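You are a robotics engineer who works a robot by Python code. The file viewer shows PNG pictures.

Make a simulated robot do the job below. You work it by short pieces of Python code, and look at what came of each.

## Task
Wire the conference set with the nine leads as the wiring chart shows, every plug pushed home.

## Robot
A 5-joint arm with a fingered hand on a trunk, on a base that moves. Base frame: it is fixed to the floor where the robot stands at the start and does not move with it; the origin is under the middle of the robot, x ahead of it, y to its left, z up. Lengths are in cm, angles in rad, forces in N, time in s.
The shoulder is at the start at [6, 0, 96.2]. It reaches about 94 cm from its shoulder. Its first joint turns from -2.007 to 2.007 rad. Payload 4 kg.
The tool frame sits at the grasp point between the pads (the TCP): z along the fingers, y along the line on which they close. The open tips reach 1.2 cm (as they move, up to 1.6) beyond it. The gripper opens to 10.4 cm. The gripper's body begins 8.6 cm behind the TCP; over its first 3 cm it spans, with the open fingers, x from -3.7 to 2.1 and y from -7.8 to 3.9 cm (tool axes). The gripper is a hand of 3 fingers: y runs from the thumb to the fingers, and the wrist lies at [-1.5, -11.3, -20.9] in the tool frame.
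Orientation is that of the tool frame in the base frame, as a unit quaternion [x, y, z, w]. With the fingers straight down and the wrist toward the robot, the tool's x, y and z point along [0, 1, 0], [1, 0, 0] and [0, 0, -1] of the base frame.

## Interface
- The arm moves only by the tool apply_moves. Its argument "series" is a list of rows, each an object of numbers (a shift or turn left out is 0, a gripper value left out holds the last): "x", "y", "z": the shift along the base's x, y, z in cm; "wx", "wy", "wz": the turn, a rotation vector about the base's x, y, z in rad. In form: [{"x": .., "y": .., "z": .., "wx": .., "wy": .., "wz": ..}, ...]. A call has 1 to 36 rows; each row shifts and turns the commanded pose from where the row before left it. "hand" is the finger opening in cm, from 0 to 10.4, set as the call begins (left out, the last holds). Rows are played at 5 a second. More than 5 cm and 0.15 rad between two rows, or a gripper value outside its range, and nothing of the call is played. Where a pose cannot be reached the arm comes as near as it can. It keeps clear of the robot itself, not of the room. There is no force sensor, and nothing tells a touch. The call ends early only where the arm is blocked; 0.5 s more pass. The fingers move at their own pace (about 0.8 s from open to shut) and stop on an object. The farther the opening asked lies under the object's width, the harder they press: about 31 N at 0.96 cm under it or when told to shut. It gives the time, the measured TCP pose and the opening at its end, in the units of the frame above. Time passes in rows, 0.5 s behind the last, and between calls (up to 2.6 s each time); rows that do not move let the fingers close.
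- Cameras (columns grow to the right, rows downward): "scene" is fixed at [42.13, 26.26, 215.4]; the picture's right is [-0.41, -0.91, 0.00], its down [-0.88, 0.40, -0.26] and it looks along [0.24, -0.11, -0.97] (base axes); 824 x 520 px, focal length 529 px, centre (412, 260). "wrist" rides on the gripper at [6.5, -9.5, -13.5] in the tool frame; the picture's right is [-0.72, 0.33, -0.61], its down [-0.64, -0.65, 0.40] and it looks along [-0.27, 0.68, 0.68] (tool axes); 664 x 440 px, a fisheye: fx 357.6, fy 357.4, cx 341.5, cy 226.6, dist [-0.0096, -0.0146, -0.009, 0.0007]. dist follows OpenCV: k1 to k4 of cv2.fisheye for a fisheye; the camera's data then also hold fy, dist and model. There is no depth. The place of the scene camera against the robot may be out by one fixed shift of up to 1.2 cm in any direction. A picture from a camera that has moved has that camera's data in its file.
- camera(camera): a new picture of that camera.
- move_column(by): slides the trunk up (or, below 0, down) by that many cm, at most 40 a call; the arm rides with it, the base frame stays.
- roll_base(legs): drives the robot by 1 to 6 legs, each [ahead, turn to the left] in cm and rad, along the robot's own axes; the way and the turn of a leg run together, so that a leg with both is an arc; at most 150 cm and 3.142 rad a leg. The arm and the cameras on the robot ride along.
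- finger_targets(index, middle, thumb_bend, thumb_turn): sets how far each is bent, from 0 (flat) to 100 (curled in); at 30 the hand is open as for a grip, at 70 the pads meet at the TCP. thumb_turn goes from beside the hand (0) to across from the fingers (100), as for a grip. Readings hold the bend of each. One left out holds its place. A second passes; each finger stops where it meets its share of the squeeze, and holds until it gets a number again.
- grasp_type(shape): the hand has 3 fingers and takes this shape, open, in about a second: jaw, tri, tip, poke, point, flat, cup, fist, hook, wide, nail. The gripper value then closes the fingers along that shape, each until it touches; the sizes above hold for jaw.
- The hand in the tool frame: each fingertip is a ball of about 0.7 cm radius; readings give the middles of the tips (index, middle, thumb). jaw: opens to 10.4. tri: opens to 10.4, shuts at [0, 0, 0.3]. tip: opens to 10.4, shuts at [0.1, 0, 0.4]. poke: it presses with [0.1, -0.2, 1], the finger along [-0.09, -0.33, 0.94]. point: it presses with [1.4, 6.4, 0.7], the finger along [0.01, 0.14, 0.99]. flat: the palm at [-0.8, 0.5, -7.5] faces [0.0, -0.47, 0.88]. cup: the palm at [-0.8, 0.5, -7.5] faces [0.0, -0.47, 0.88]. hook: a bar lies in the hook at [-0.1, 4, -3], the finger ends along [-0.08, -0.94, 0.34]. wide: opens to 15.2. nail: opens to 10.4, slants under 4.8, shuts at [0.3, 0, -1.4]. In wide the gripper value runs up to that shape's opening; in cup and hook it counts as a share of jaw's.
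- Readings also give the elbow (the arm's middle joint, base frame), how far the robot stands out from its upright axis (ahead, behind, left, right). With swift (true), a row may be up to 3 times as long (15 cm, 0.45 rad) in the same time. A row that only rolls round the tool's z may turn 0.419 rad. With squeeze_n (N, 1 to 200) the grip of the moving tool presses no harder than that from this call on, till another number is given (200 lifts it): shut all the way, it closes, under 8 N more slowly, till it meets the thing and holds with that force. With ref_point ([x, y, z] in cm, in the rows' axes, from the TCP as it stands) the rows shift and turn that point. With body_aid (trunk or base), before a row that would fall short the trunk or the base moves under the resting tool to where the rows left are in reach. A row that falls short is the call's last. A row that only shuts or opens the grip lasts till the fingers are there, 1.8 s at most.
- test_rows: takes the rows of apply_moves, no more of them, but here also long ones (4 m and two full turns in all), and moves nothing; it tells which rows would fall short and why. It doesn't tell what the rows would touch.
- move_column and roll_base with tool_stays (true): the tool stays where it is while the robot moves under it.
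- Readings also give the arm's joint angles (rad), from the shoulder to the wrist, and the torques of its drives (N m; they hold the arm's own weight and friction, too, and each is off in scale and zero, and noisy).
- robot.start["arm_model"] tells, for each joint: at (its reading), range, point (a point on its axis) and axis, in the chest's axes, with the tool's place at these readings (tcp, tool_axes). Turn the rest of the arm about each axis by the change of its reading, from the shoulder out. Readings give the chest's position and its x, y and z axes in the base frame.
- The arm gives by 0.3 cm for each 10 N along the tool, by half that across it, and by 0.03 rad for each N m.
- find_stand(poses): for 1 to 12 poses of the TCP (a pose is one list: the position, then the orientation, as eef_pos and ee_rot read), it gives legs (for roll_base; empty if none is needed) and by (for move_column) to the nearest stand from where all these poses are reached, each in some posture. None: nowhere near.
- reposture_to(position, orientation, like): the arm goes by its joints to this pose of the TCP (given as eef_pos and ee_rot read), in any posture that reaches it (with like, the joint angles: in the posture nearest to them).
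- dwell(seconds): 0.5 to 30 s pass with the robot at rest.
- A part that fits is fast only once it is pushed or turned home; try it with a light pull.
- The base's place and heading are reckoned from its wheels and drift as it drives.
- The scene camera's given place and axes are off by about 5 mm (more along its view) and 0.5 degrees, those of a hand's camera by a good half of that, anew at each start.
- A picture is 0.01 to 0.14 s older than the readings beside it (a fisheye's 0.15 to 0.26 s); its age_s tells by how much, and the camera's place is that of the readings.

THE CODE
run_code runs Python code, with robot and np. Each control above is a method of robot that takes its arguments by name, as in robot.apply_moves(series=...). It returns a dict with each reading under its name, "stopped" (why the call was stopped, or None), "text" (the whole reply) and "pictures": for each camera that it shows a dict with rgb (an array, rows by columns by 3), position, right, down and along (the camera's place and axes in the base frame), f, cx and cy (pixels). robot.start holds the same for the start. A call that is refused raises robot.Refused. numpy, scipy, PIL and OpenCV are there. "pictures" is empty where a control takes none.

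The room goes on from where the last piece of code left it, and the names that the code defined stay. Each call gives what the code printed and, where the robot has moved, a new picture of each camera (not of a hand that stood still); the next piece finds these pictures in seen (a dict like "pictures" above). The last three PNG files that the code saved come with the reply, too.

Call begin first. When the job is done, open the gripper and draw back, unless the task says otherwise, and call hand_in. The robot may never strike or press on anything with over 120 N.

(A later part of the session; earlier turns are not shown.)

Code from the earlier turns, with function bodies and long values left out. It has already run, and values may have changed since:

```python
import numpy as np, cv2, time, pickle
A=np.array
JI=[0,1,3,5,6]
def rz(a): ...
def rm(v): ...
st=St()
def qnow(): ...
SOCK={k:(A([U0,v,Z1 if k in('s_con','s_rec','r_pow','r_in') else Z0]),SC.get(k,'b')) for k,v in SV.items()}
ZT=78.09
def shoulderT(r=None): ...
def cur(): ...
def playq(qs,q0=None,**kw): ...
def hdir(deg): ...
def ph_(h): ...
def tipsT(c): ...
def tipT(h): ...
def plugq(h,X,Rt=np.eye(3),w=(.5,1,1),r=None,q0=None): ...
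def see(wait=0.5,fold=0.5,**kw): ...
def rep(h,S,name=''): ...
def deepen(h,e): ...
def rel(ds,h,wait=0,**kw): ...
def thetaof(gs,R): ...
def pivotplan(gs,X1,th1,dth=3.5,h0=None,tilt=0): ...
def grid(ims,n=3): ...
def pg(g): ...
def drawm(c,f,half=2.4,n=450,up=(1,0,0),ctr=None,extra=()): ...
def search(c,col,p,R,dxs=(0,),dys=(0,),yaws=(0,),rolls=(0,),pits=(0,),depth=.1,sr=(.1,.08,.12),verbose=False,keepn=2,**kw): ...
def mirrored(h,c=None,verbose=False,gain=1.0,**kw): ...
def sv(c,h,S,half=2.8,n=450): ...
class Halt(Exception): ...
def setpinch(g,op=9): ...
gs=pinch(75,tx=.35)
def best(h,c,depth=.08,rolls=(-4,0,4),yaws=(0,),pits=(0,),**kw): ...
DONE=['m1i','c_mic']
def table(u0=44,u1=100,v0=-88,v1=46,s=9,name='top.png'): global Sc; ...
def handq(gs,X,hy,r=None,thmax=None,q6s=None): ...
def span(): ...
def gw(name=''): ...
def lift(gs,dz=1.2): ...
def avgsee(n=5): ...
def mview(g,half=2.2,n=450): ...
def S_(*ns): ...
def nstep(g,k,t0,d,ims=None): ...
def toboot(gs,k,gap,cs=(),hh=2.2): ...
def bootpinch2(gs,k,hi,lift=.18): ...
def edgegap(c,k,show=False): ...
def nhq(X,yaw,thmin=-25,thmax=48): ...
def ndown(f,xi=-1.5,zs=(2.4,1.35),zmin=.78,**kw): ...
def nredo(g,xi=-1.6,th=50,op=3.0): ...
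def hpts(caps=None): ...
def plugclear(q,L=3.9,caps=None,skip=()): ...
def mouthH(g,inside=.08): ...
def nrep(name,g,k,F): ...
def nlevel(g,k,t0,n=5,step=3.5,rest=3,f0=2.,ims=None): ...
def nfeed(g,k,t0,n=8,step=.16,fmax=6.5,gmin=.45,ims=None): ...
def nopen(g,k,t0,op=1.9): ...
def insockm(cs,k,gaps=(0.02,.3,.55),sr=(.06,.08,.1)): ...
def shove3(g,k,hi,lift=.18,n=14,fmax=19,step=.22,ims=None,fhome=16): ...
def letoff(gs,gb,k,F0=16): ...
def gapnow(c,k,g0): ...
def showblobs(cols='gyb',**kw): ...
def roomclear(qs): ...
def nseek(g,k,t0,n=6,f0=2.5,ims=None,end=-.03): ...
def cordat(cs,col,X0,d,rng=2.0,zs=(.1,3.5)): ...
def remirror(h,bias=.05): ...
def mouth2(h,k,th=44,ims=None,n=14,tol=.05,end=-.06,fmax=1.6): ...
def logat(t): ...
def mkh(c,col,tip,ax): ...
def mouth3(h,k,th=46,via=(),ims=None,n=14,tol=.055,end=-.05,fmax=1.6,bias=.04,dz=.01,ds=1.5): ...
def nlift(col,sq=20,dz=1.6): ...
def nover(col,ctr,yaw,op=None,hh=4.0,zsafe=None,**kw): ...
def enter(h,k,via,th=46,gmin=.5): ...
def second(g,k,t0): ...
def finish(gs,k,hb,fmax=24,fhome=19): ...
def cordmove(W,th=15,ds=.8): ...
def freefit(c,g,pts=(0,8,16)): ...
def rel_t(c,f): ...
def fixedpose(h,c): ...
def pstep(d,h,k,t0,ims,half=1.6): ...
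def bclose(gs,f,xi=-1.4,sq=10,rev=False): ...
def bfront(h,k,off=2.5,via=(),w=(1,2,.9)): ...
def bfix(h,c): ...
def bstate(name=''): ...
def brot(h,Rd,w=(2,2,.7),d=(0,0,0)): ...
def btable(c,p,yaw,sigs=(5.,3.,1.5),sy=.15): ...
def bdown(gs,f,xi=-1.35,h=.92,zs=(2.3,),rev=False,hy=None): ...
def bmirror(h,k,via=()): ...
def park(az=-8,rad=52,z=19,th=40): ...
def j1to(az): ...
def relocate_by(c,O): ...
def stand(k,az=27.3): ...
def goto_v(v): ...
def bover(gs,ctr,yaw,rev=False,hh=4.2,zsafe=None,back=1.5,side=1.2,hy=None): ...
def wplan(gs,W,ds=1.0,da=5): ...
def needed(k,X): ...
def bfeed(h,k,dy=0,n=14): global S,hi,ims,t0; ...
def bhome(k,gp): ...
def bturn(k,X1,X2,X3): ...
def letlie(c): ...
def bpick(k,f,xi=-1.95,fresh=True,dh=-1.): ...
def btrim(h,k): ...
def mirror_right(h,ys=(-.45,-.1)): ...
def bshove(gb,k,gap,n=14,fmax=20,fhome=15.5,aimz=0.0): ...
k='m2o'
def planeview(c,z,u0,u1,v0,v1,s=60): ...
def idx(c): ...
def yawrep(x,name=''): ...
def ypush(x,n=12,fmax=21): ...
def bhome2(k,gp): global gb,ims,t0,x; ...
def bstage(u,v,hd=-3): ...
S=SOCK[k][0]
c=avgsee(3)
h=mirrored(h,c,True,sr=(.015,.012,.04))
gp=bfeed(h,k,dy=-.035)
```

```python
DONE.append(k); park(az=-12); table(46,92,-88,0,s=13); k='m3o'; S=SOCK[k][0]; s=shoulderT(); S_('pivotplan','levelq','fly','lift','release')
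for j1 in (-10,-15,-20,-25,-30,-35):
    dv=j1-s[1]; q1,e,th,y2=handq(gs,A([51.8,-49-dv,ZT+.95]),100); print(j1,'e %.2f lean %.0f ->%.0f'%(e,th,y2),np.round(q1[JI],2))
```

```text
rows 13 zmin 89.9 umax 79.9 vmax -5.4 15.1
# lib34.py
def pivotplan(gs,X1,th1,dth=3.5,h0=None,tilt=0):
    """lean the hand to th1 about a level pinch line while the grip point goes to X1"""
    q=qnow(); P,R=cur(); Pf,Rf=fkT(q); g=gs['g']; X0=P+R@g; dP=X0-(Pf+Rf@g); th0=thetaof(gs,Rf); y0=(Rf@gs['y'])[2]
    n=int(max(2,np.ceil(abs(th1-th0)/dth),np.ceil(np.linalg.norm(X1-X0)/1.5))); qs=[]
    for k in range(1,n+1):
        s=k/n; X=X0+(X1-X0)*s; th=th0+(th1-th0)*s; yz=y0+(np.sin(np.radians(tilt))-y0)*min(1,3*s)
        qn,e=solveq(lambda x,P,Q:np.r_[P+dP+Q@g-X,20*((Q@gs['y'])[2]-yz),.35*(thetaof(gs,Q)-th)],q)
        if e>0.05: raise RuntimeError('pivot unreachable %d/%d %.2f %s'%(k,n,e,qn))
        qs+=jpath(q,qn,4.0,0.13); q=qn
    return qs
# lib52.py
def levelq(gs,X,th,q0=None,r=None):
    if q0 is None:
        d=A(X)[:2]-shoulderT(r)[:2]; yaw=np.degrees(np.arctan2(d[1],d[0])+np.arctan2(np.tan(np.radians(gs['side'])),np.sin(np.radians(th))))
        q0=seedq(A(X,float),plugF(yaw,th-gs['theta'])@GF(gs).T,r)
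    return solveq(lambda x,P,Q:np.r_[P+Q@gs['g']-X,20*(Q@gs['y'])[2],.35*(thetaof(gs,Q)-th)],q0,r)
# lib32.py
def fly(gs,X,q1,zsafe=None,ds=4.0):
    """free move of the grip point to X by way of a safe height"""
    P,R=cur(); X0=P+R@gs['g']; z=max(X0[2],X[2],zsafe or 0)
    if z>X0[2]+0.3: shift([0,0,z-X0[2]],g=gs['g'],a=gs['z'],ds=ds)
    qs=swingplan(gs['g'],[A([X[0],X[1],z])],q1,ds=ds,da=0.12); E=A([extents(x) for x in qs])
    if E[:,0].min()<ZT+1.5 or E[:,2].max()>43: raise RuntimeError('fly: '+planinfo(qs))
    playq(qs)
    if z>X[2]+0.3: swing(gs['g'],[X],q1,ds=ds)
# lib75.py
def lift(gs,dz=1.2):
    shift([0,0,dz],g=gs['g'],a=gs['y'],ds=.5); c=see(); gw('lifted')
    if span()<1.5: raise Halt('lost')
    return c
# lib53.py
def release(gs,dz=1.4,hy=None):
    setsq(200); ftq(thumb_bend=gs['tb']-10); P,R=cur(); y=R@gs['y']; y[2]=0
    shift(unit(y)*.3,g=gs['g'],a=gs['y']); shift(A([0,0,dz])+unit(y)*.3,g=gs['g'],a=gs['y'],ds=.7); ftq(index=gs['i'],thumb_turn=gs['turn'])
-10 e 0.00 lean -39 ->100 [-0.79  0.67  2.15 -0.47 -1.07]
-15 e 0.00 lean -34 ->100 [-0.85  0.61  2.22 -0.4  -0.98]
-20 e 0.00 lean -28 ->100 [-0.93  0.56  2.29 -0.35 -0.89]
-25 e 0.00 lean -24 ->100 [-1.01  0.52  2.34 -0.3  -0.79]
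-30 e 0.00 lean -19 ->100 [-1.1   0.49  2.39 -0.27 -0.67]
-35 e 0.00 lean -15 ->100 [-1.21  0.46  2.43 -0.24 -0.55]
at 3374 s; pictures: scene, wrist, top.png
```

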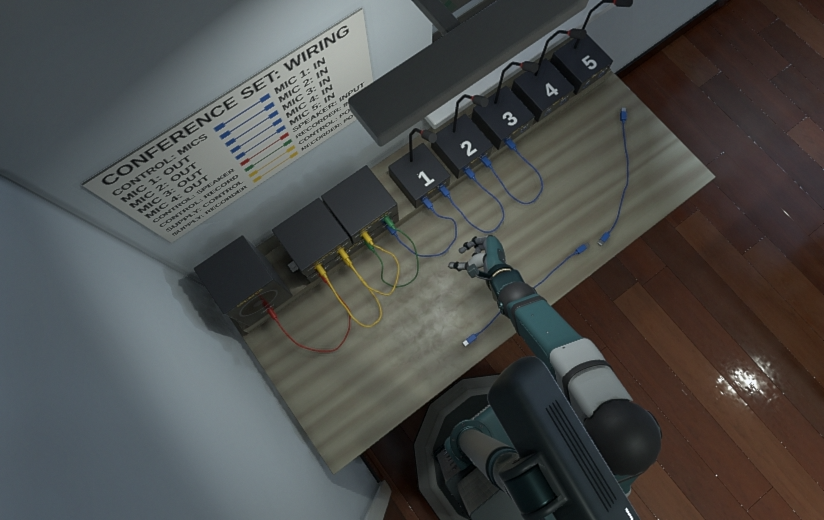

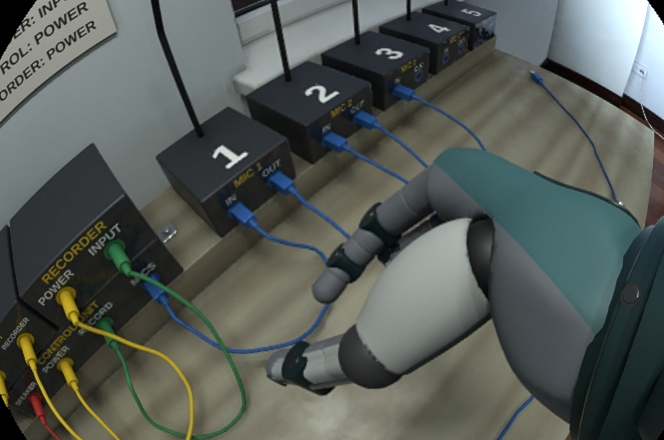

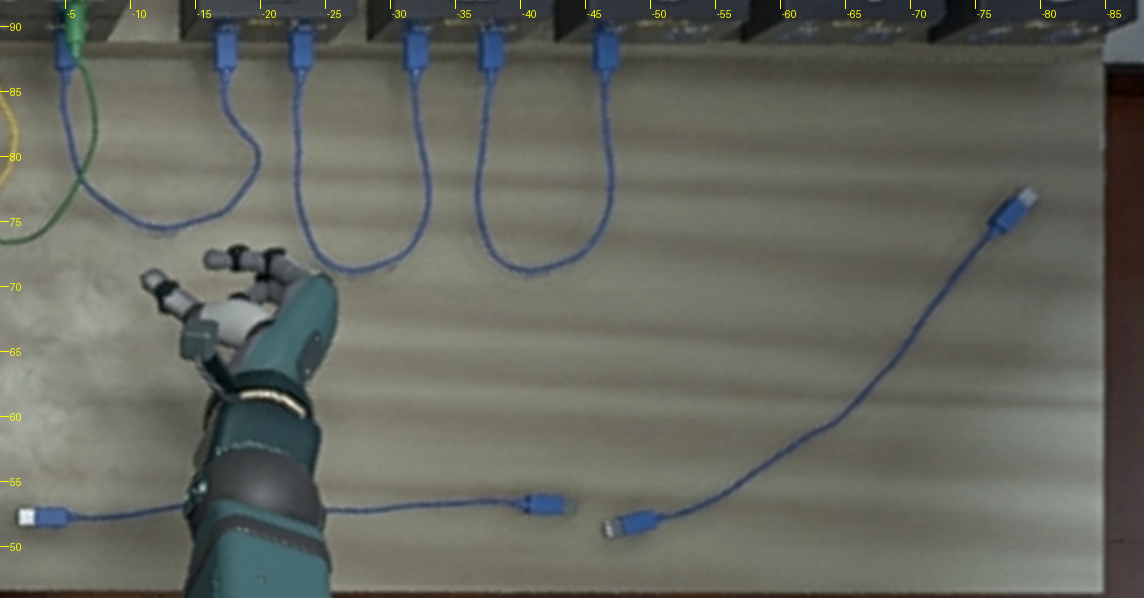

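```python
c=stand(k); setpinch(gs,9); f=bover(gs,[51.8,-49.1],100,zsafe=ZT+8); drawm(f['c'],f).save('fit.png')
```

```text
relocate 4 rings: shift [-0.015 -0.001] turn deg 0.14 dz 0.03 rms 0.11
relocate 6 rings: shift [-0.066 -0.076] turn deg 0.08 dz 0.06 rms 0.09
base [17. -9.] -89.9 J1 [ 17.3 -15.  106.1]
over: q [-0.846  0.523  2.232 -0.32  -0.983] lean -33.7 mismatch 0.0
 front [ 51.485 -47.987  78.693] ypr [103.9   0.3  -0.1] n 2376 cost 0.39 sd [0.005 0.006 0.002] [0.2 0.2 0.2]
at 3384 s; pictures: scene, wrist, fit.png
```

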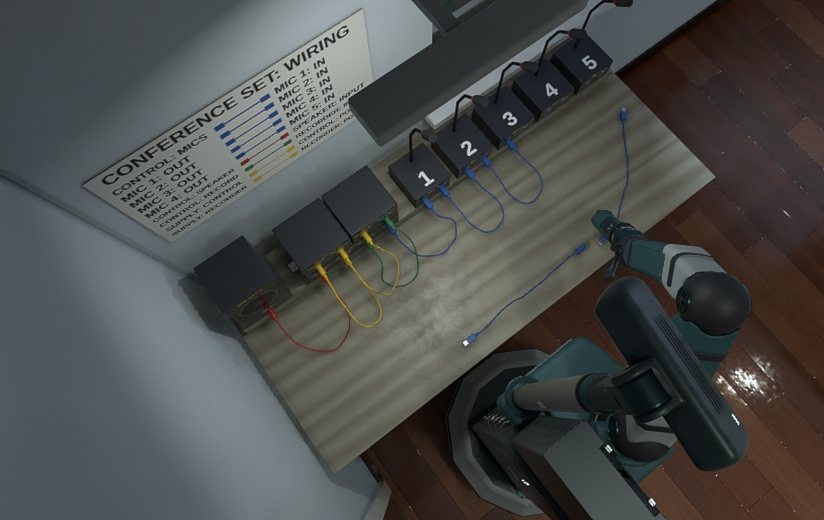

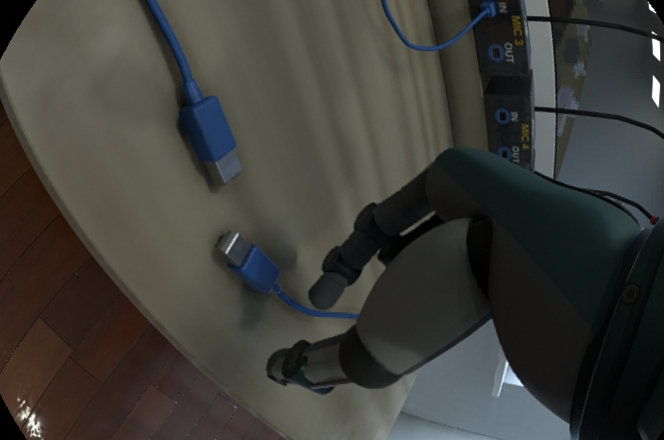

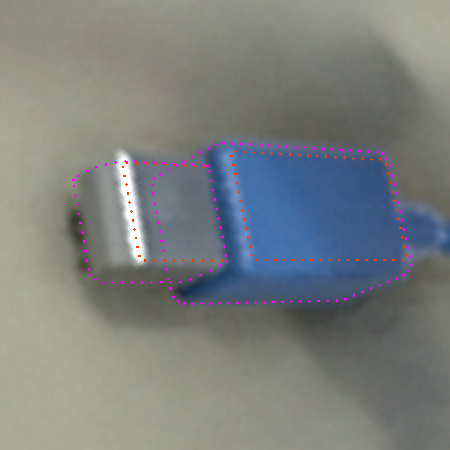

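```python
f=bdown(gs,f,xi=-1.4,h=.93); h=bclose(gs,f,xi=-1.4); lift(gs,.6)
P,R=cur(); th0=thetaof(gs,R); print(th0)
playq(pivotplan(gs,A([58,-48,ZT+1.4]),th0+5)); playq(pivotplan(gs,A([61,-42,ZT+1.2]),-15)); c=see(); gw('drawn'); table(46,92,-88,0,s=13)
```

```text
down: yaw 103.4 mismatch -0.3 lean -37.8 I,T [[-1.46, -1.49, 0.13], [-1.32, 2.22, 0.43]] F [-0.4  1.   0.9] cost 0.37
closed width 1.03 bend [74.0, 100.0, 60.0, 100.0] [ 0.39 -0.07 -0.31] [ 0.   -2.52  0.44] span 2.59
  held: tip [ 2.518 -1.944 -1.338] axis [ 0.78  -0.267 -0.566] theta -41.6 side 22.6 ypr [109.5   0.8   3.2] cost 0.30 I,M,T [[-1.44, -1.22, 0.29], [0.86, -1.71, 5.54], [-1.51, 1.37, 0.19]]
lifted width 1.03 bend [74.0, 100.0, 60.0, 100.0] [ 0.39 -0.07 -0.31] [ 0.07 -2.53  0.37] span 2.57
-38.01166669655087
drawn width 1.03 bend [74.0, 100.0, 60.0, 100.0] [ 0.39 -0.07 -0.31] [ 0.07 -2.53  0.37] span 2.57
at 3396 s; pictures: scene, wrist, top.png
```

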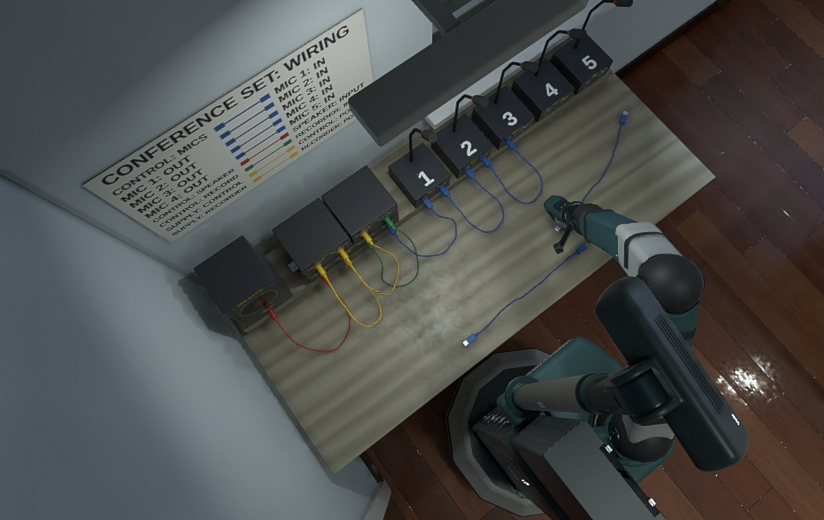

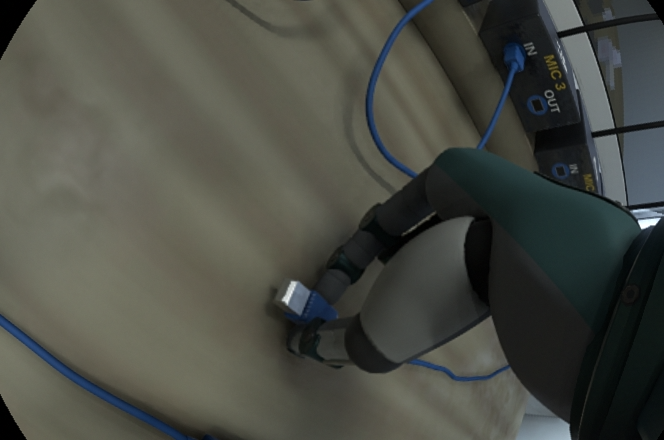

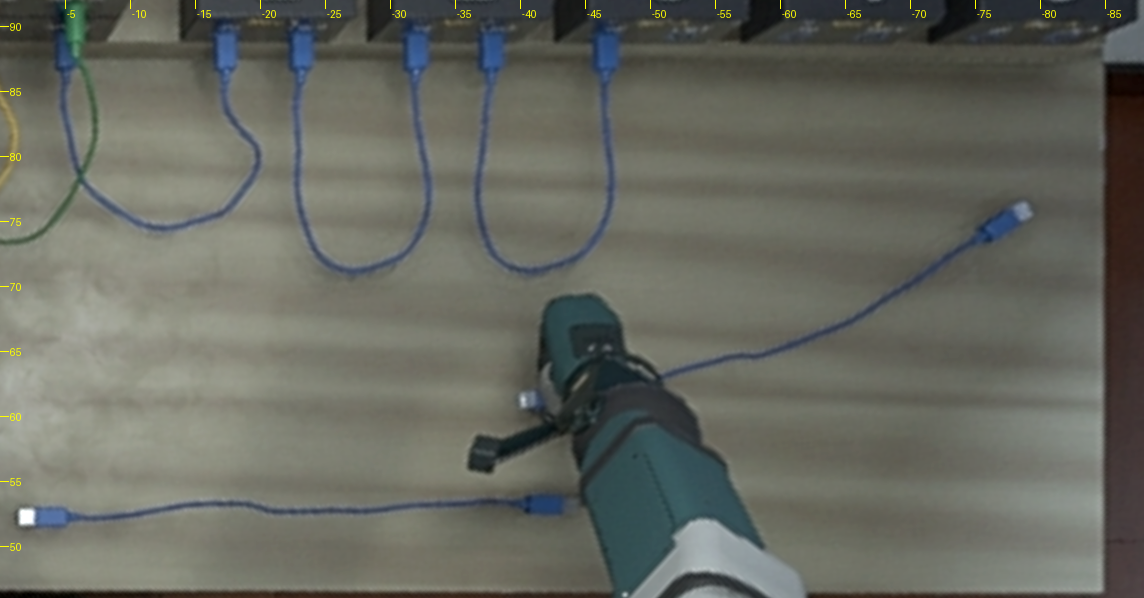

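```python
playq(pivotplan(gs,A([63,-43,ZT+1.1]),15)); c=see(); gw('half')
if span()<1.9: raise Halt('lost')
playq(pivotplan(gs,A([68,-48.5,ZT+1.0]),40)); playq(pivotplan(gs,A([73,-51,ZT+1.0]),48)); c=see(); gw('turned'); table(46,92,-88,0,s=13)
```

```text
half width 1.02 bend [74.0, 100.0, 60.0, 100.0] [ 0.47 -0.08 -0.28] [ 0.01 -2.48  0.39] span 2.53
turned width 0.79 bend [75.0, 100.0, 61.0, 98.0] [ 0.27 -0.32 -0.35] [ 0.49 -2.41  0.39] span 2.23
at 3404 s; pictures: scene, wrist, top.png
```

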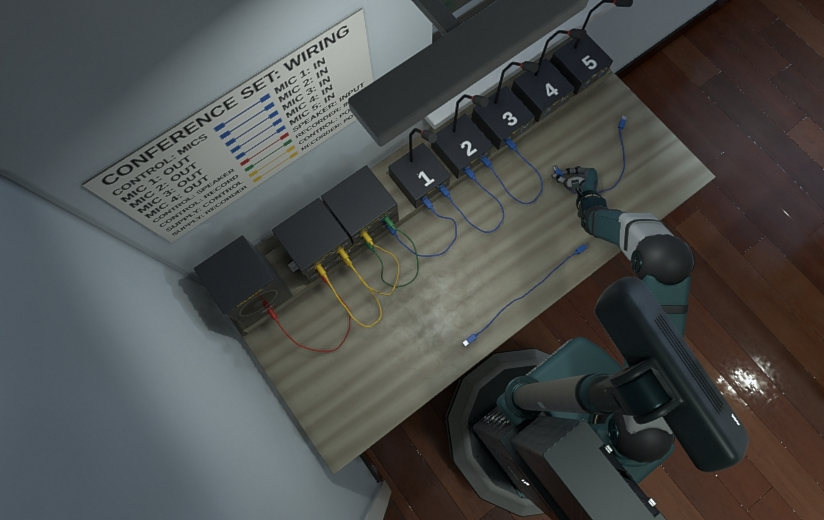

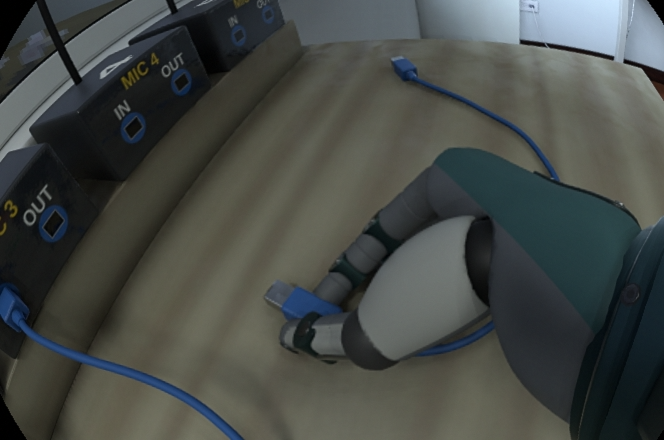

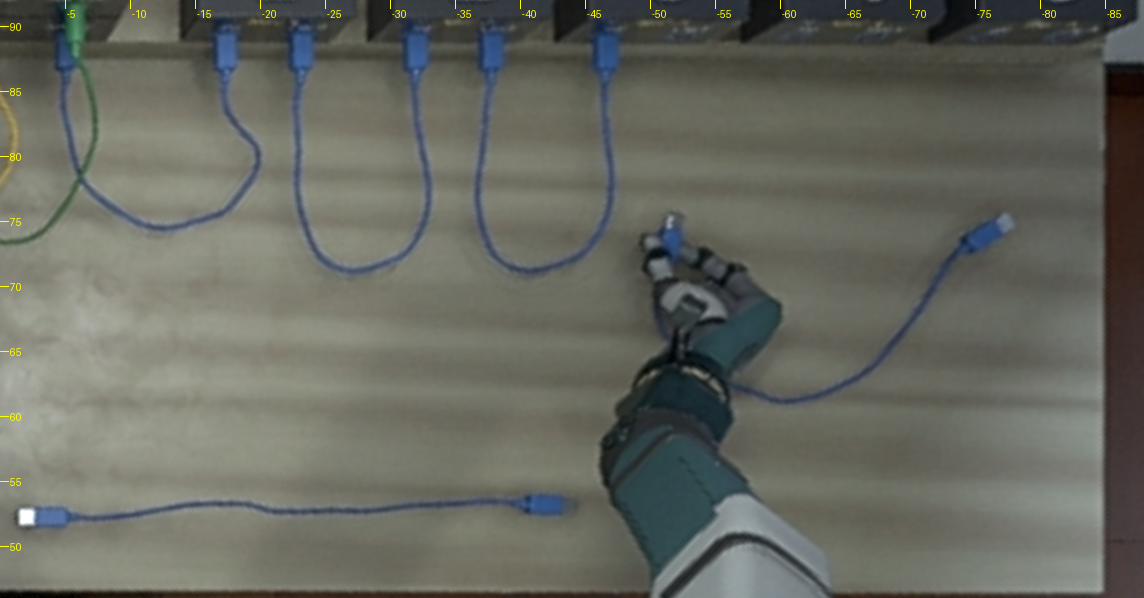

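```python
G=tipsT(c)[[0,2]].mean(0); G[2]=ZT+.7; ims=[]
for rl in (0,30,-30,90):
    g=search(c,'b',G+hdir(-3)*1.9,rz(np.radians(-3))@rm([np.radians(rl),0,0]),dxs=(0,.4,-.4),depth=.08,sr=(.08,.08,.15)); ph_(g); ims.append(drawm(c,g))
grid(ims,4).save('a.png')
```

```text
held: tip [ 2.288 -0.576  2.056] axis [0.743 0.189 0.642] theta 43.3 side 24.1 ypr [-10.5   7.3   3.9] cost 0.24 I,M,T [[-1.69, -0.9, 0.39], [-6.2, -1.77, 3.69], [-1.45, 1.32, 0.26]]
  held: tip [ 2.289 -0.581  2.058] axis [0.744 0.19  0.64 ] theta 43.7 side 25.0 ypr [-10.6   7.4   5.2] cost 0.24 I,M,T [[-1.69, -0.9, 0.41], [-6.19, -1.7, 3.74], [-1.45, 1.31, 0.24]]
  held: tip [ 2.096 -0.982  2.317] axis [0.704 0.025 0.71 ] theta 36.0 side -8.2 ypr [ -0.3   4.7 -46.4] cost 0.46 I,M,T [[-1.86, -0.89, -0.3], [-6.62, -3.24, 1.64], [-1.23, 0.58, 1.26]]
  held: tip [ 2.418 -0.839  1.987] axis [0.792 0.084 0.604] theta 128.6 side 47.0 ypr [-5.1 11.9 89.9] cost 0.31 I,M,T [[-1.76, 0.39, 0.87], [-6.08, 3.99, 1.52], [-1.32, 0.36, -1.31]]
at 3404 s; pictures: a.png
```

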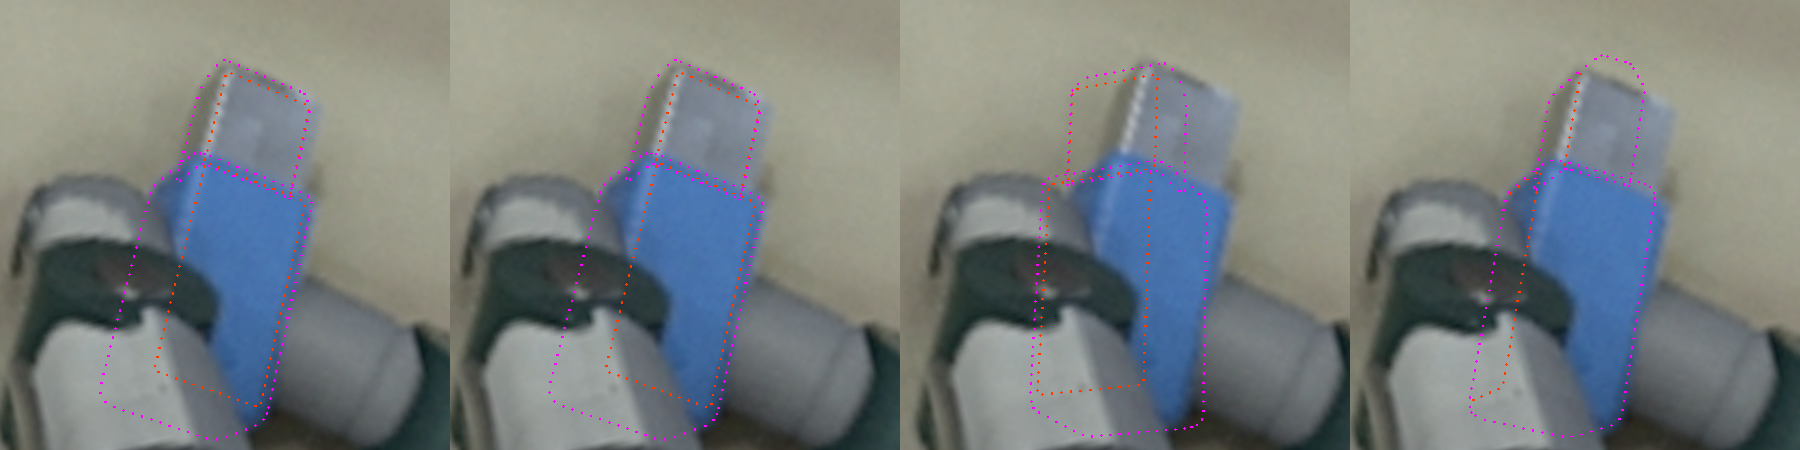

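```python
playq(pivotplan(gs,A([80.3,-52.6,ZT+1.0]),48)); c=see(); gw('staged'); f=letlie(c)
```

```text
staged width 0.79 bend [74.0, 100.0, 61.0, 99.0] [ 0.33 -0.3  -0.3 ] [ 0.3  -2.39  0.37] span 2.19
 front [ 81.503 -51.947  78.694] ypr [-0.3 -0.  -0. ] n 2109 cost 0.18 sd [0.009 0.006 0.002] [0.2 0.2 0.3]
at 3411 s; pictures: scene, wrist, fit.png, top.png
```

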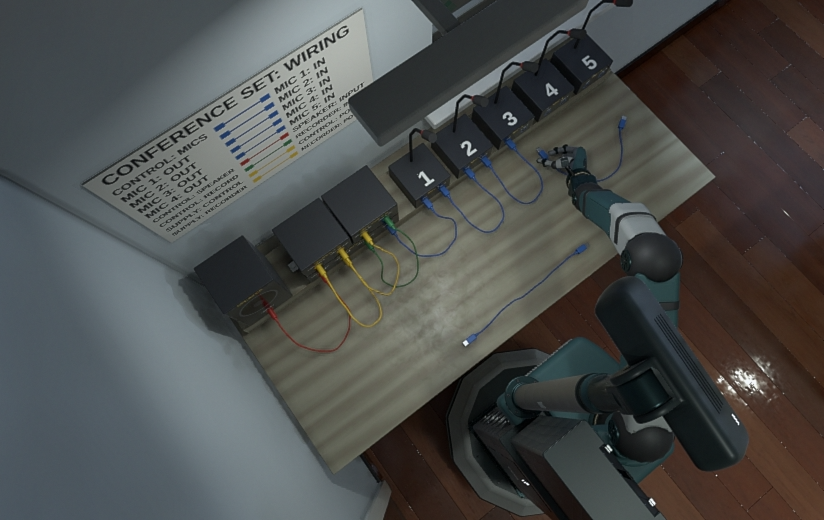

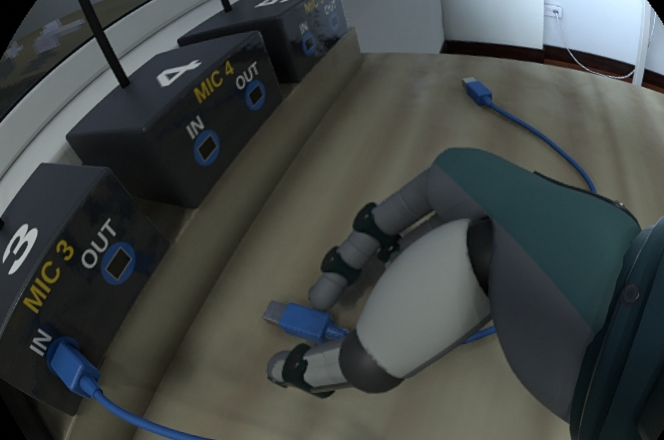

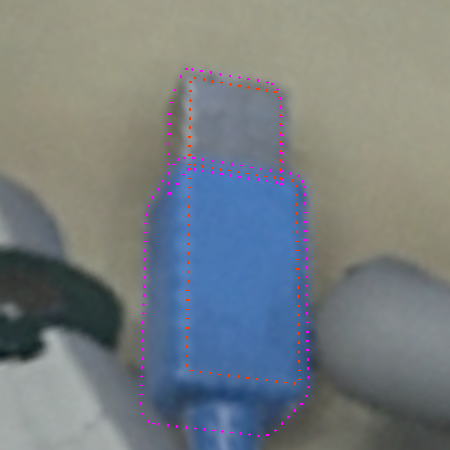

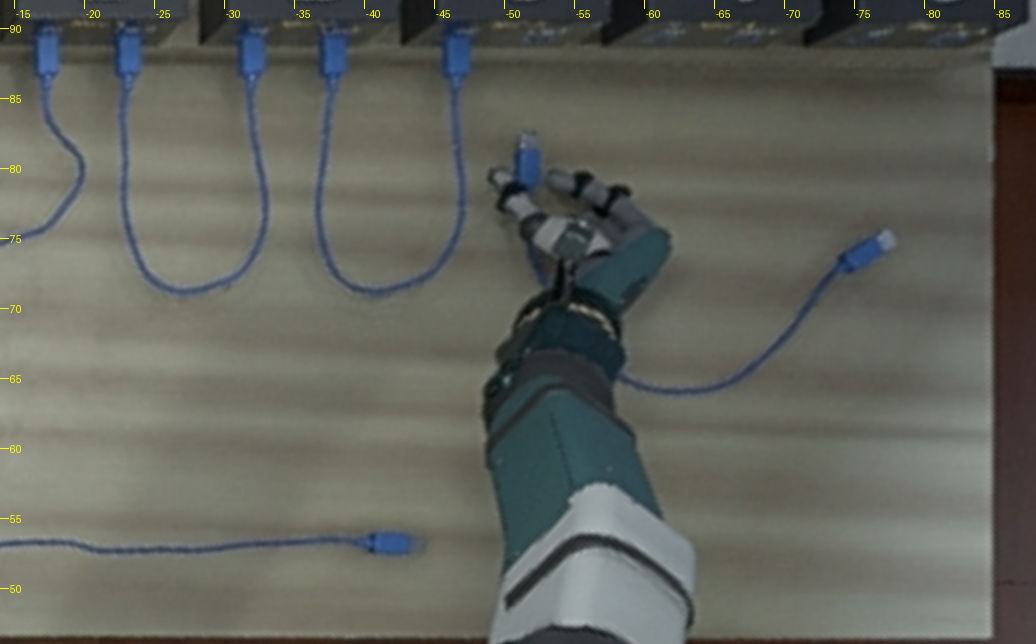

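```python
h=bpick(k,f,fresh=False)
```

```text
hand heading -4.5, plug -0.3
down: yaw -0.0 mismatch -4.5 lean 48.7 I,T [[-1.96, -1.75, 0.56], [-1.93, 2.25, 0.6]] F [ 0.1 -0.1 -0.1] cost 0.19
closed width 1.2 bend [75.0, 100.0, 60.0, 99.0] [ 0.43 -0.39 -0.36] [ 0.26 -3.03  0.51] span 2.78
  held: tip [ 2.418 -1.156  2.708] axis [0.67  0.102 0.735] theta 45.0 side 23.6 ypr [-2.1  2.6 -3.4] cost 0.17 I,M,T [[-2.2, -1.24, 0.32], [-7.2, -2.01, 2.91], [-1.95, 1.53, 0.25]]
up width 0.99 bend [74.0, 100.0, 61.0, 99.0] [ 0.55 -0.16 -0.1 ] [ 0.43 -2.63  0.49] span 2.54
  held: tip [ 2.594 -1.126  2.662] axis [0.688 0.047 0.724] theta 42.3 side 25.5 ypr [ 0.9  4.3 -3.5] cost 0.17 I,M,T [[-2.06, -1.19, 0.15], [-7.27, -1.53, 3.04], [-1.83, 1.34, 0.24]]
at the socket [2.6 0.3 1.6] ((3.52, 'm3i'), 'panel 3.79')
at 3422 s; pictures: scene, wrist, fit.png
```

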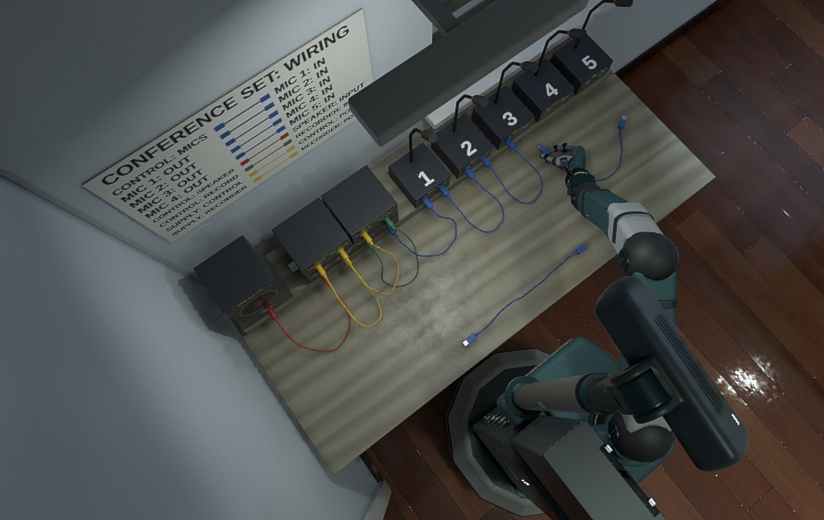

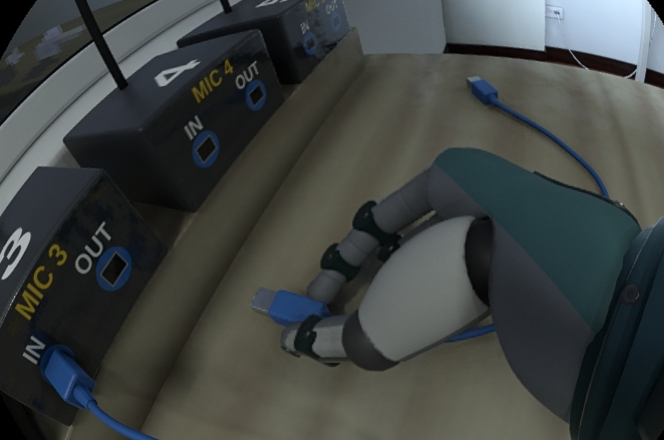

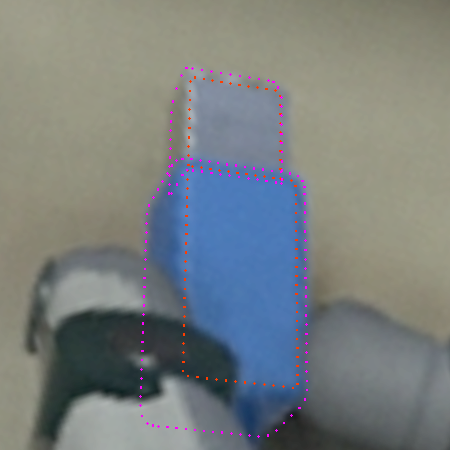

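```python
def btrim2(h,dv):
    rel([[-.3,-dv*.27,.6]]*3,h); goto_v(shoulderT()[1]+dv); c=see(); gw(); h=best(h,c,depth=.03); ph_(h); h['res']=plugq(h,S-[.5,0,0],w=(1,2,.9),q0=qnow())[2]; print('trimmed',np.round(h['res'],1))
    if st.r['grip_width']<.9 or np.abs(h['res']).max()>4.5: raise Halt('res')
    return h
h=btrim2(h,6.5); h=bmirror(h,k,via=[(83,S[1]-1,84)]); print(mirror_right(h)[:2])
```

```text
relocate 5 rings: shift [-0.026 -0.019] turn deg -0.16 dz -0.02 rms 0.08
relocate 5 rings: shift [0.017 0.021] turn deg -0.02 dz -0.02 rms 0.08
base [18.  -2.2] -93.5 J1 [ 17.6  -8.3 106.1]
 width 0.99 bend [74.0, 100.0, 61.0, 99.0] [ 0.55 -0.16 -0.1 ] [ 0.43 -2.63  0.49] span 2.54
  held: tip [ 2.607 -1.115  2.635] axis [0.689 0.06  0.722] theta 42.0 side 23.6 ypr [ -3.5   4.7 -11.4] cost 0.18 I,M,T [[-2.03, -1.22, 0.08], [-7.24, -1.72, 2.96], [-1.83, 1.31, 0.26]]
trimmed [-1.6 -0.1 -0.9]
[-2.1 -0.2 -1.2] rows 8 zmin 80.0 umax 82.5 vmax -39.0 9.4 ((4.11, 'm3i'), 'panel 5.94')
 width 0.98 bend [74.0, 100.0, 61.0, 99.0] [ 0.55 -0.16 -0.1 ] [ 0.43 -2.63  0.49] span 2.54
 tip-socket [-2.54 -0.17 -0.04] ypr [-4.7 -3.1 -1.1] tipH [ 2.55 -1.    2.61] cost 0.20 tq [  0.82 -15.47  -5.07  -1.27] rings 4
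   mirror e -0.49 contrast 3 text 7 at z 88.86 [ 10  10   8   7   7   8   6  -6 -10  -7  -2  -4  -6   0   5   5   5   5   4   4   4]
 tip-socket [-1.04  0.03  0.04] ypr [-3.6  0.  -1.9] tipH [ 2.57 -1.02  2.62] cost 0.20 tq [  0.79 -15.73  -5.18  -1.22] rings 3
   mirror e 0.38 contrast 6 text -9 at z 87.64 [  8   7   7   8   8  -5 -12  -8  -4  -5  -5   3  10   8   6   5   5   5   5   5   5]
 tip-socket [-0.74  0.06  0.01] ypr [-3.7 -0.2 -1.8] tipH [ 2.56 -1.02  2.62] cost 0.18 tq [  0.87 -15.55  -5.15  -1.27] rings 4
(0.2536363587718783, np.float64(10.340940867289774))
at 3432 s; pictures: scene, wrist, fit.png
```

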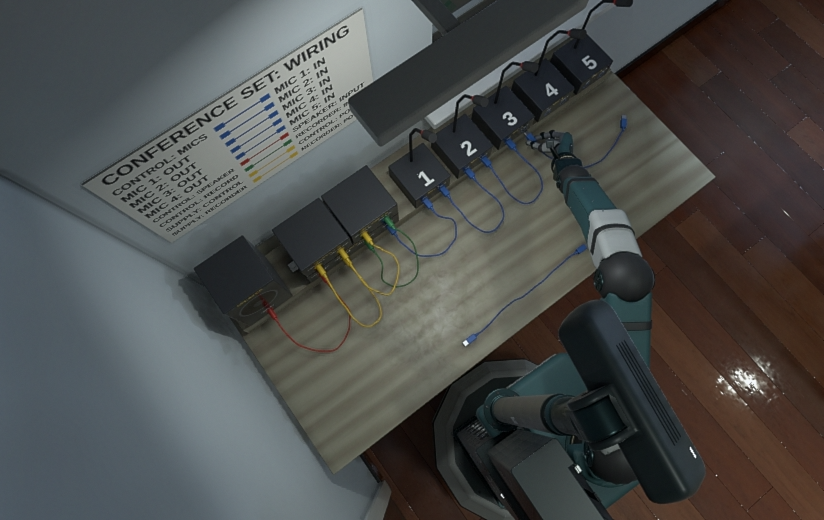

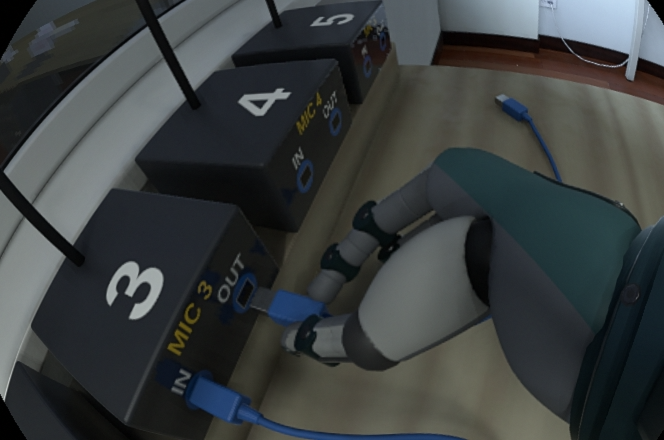

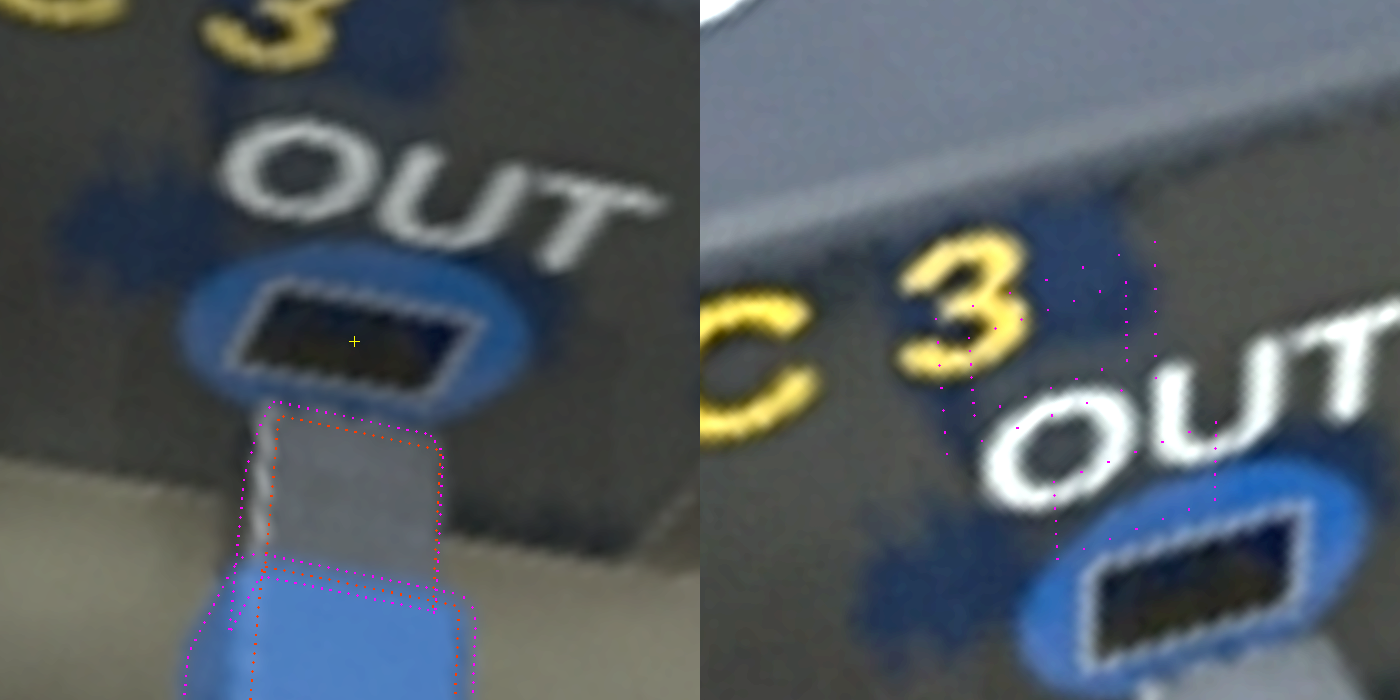

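```python
def rdeep(h,c=None):
    if c is not None: h=bfix(h,c)
    e,con,_=mirror_right(h); print('  right mirror %.2f contrast %.0f'%(e,con))
    if con>=6 and abs(e)<.45: h=bfix(deepen(h,e),h['c'])
    h['tx']=gs['tx']; rep(h,S); return h
h=rdeep(h); brot(h,rm([np.radians(-1.),0,np.radians(1.5)])); c=see(); h=bfix(h,c); d=S-tipT(h); rel([[d[0]-.65,d[1],d[2]]],h); h=rdeep(h,avgsee(3)); c=h['c']
grid([sv(c,h,S,half=2.2,n=700),mview(h,2.2,700)],2).save('fit.png')
```

```text
right mirror 0.25 contrast 10
 tip-socket [-0.62 -0.01 -0.19] ypr [-3.6 -0.1 -1.8] tipH [ 2.5  -0.9   2.83] cost 0.18 tq [  0.87 -15.55  -5.15  -1.27] rings 4
   turn [-1.1  0.   0.7]
  right mirror -0.03 contrast 11
 tip-socket [-0.66  0.03  0.06] ypr [-2.4  2.1 -1.6] tipH [ 2.57 -0.95  2.79] cost 0.21 tq [  0.84 -15.66  -5.24  -1.27] rings 3
at 3435 s; pictures: scene, wrist, fit.png
```

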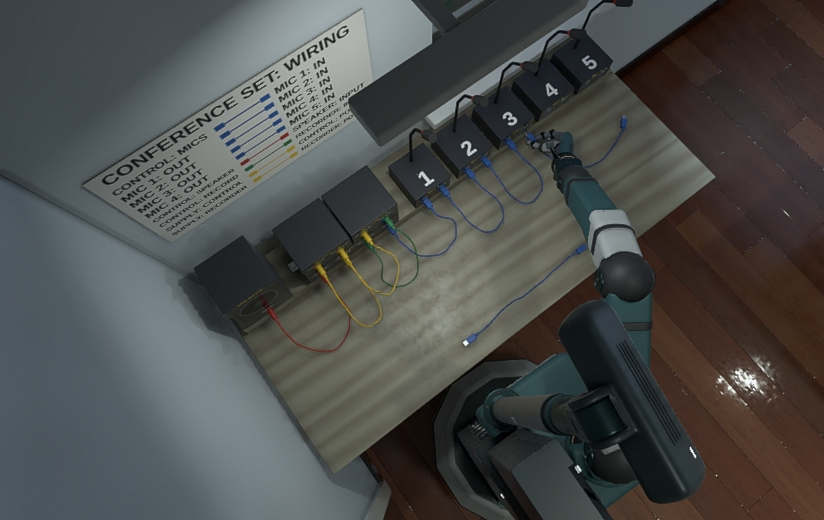

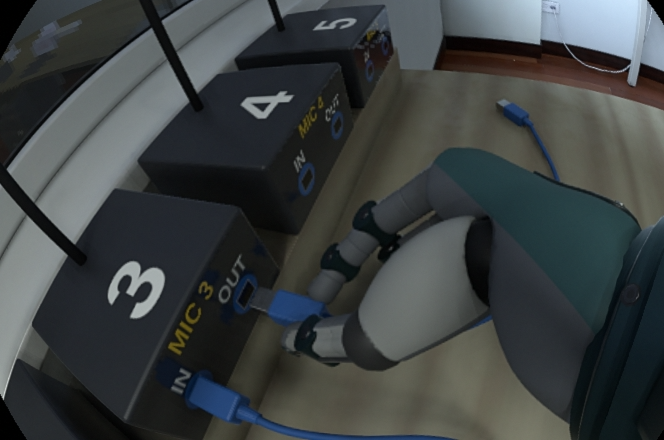

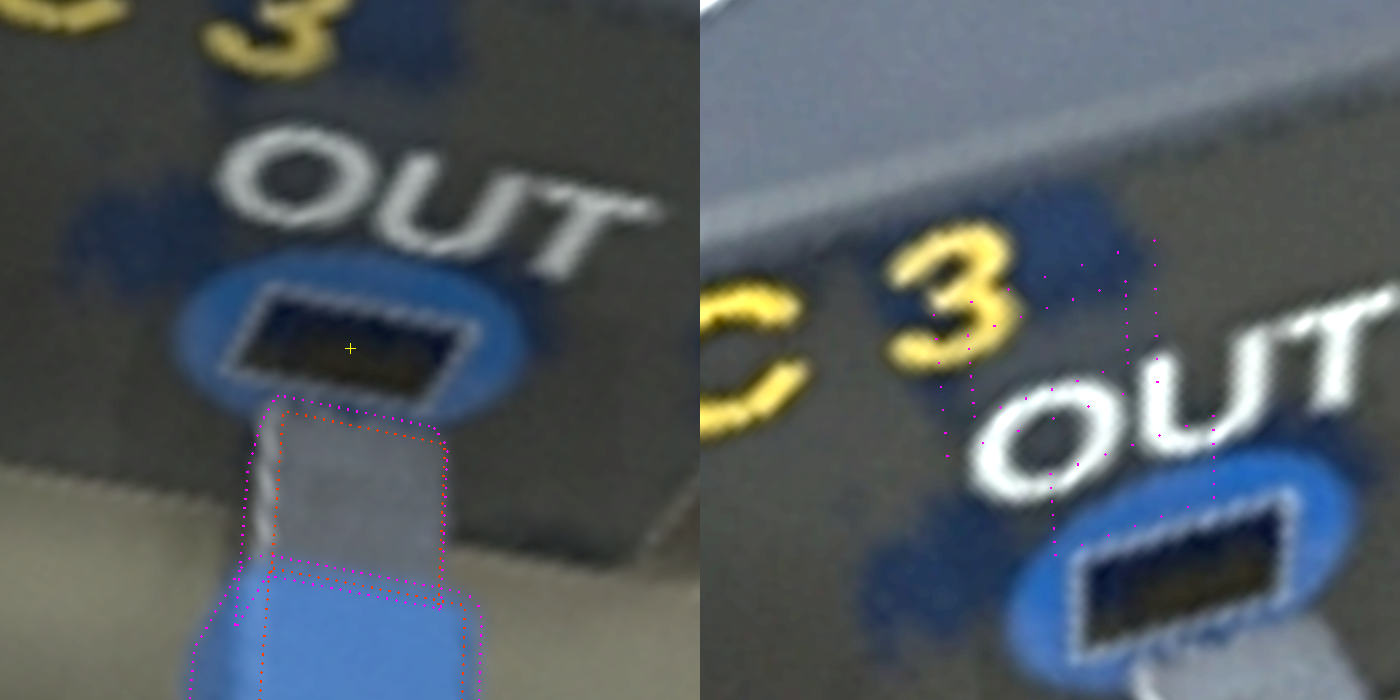

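```python
gp=bfeed(h,k,dy=-.035)
```

```text
tip-S [-0.35  0.09  0.03] shift in hand [-0.01 -0.01 -0.01] width 0.98 F [ 0.  0. -0.] cost 0.16
  tip-S [0.01 0.02 0.08] shift in hand [0.05 0.02 0.1 ] width 0.98 F [-0.4  0.2  0.4] cost 0.21
  tip-S [0.01 0.02 0.13] shift in hand [-0.    0.    0.04] width 0.98 F [ 0.6 -0.4 -0.2] cost 0.19
  tip-S [-0.02 -0.05 -0.  ] shift in hand [0.   0.03 0.04] width 0.98 F [-0.2  0.2  0.3] cost 0.26
  tip-S [0.   0.08 0.1 ] shift in hand [0.02 0.02 0.07] width 0.98 F [ 0.6 -0.3 -0.3] cost 0.20
  tip-S [-0.01  0.08  0.08] shift in hand [0.01 0.02 0.07] width 0.98 F [-0.1 -0.   0.1] cost 0.23
  tip-S [ 0.05 -0.05  0.02] shift in hand [0.01 0.03 0.06] width 0.98 F [-0.6  0.3  0.6] cost 0.22
  tip-S [-0.01  0.06  0.12] shift in hand [0.02 0.02 0.07] width 0.98 F [ 1.6 -0.8 -0.7] cost 0.23
  tip-S [0.02 0.03 0.04] shift in hand [0.02 0.03 0.07] width 0.98 F [-0.2  0.1  0.3] cost 0.27
  tip-S [ 0.11 -0.05 -0.04] shift in hand [0.   0.02 0.04] width 0.98 F [-0.6  0.4  0.6] cost 0.22
  tip-S [ 0.11 -0.07 -0.  ] shift in hand [-0.02  0.01 -0.  ] width 0.98 F [ 0.  -0.1  0. ] cost 0.18
  tip-S [0.12 0.06 0.01] shift in hand [-0.04  0.   -0.04] width 0.98 F [ 0.2 -0.   0.1] cost 0.23
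start gap 1.28 F [ 0.1 -0.   0.1] fingers on body -1.98 w 0.98
push gap 1.17 F [0.1 1.  0.6] fingers on body -1.97 w 1.02
push gap 1.10 F [2.  0.9 0.2] fingers on body -1.95 w 1.01
push gap 1.05 F [2.9 0.8 0.1] fingers on body -1.93 w 1.01
push gap 0.99 F [4.4 1.1 0. ] fingers on body -1.88 w 0.97
push gap 0.75 F [ 4.2  0.3 -0.5] fingers on body -1.89 w 0.99
push gap 0.69 F [ 5.2  0.8 -0.2] fingers on body -1.83 w 0.98
push gap 0.67 F [ 5.1  0.6 -0.4] fingers on body -1.84 w 0.98
push gap 0.60 F [ 4.3 -0.1 -0.4] fingers on body -1.79 w 0.89
push gap 0.59 F [ 5.2  0.2 -0.2] fingers on body -1.64 w 0.89
at 3456 s; pictures: scene, wrist, push.png
```

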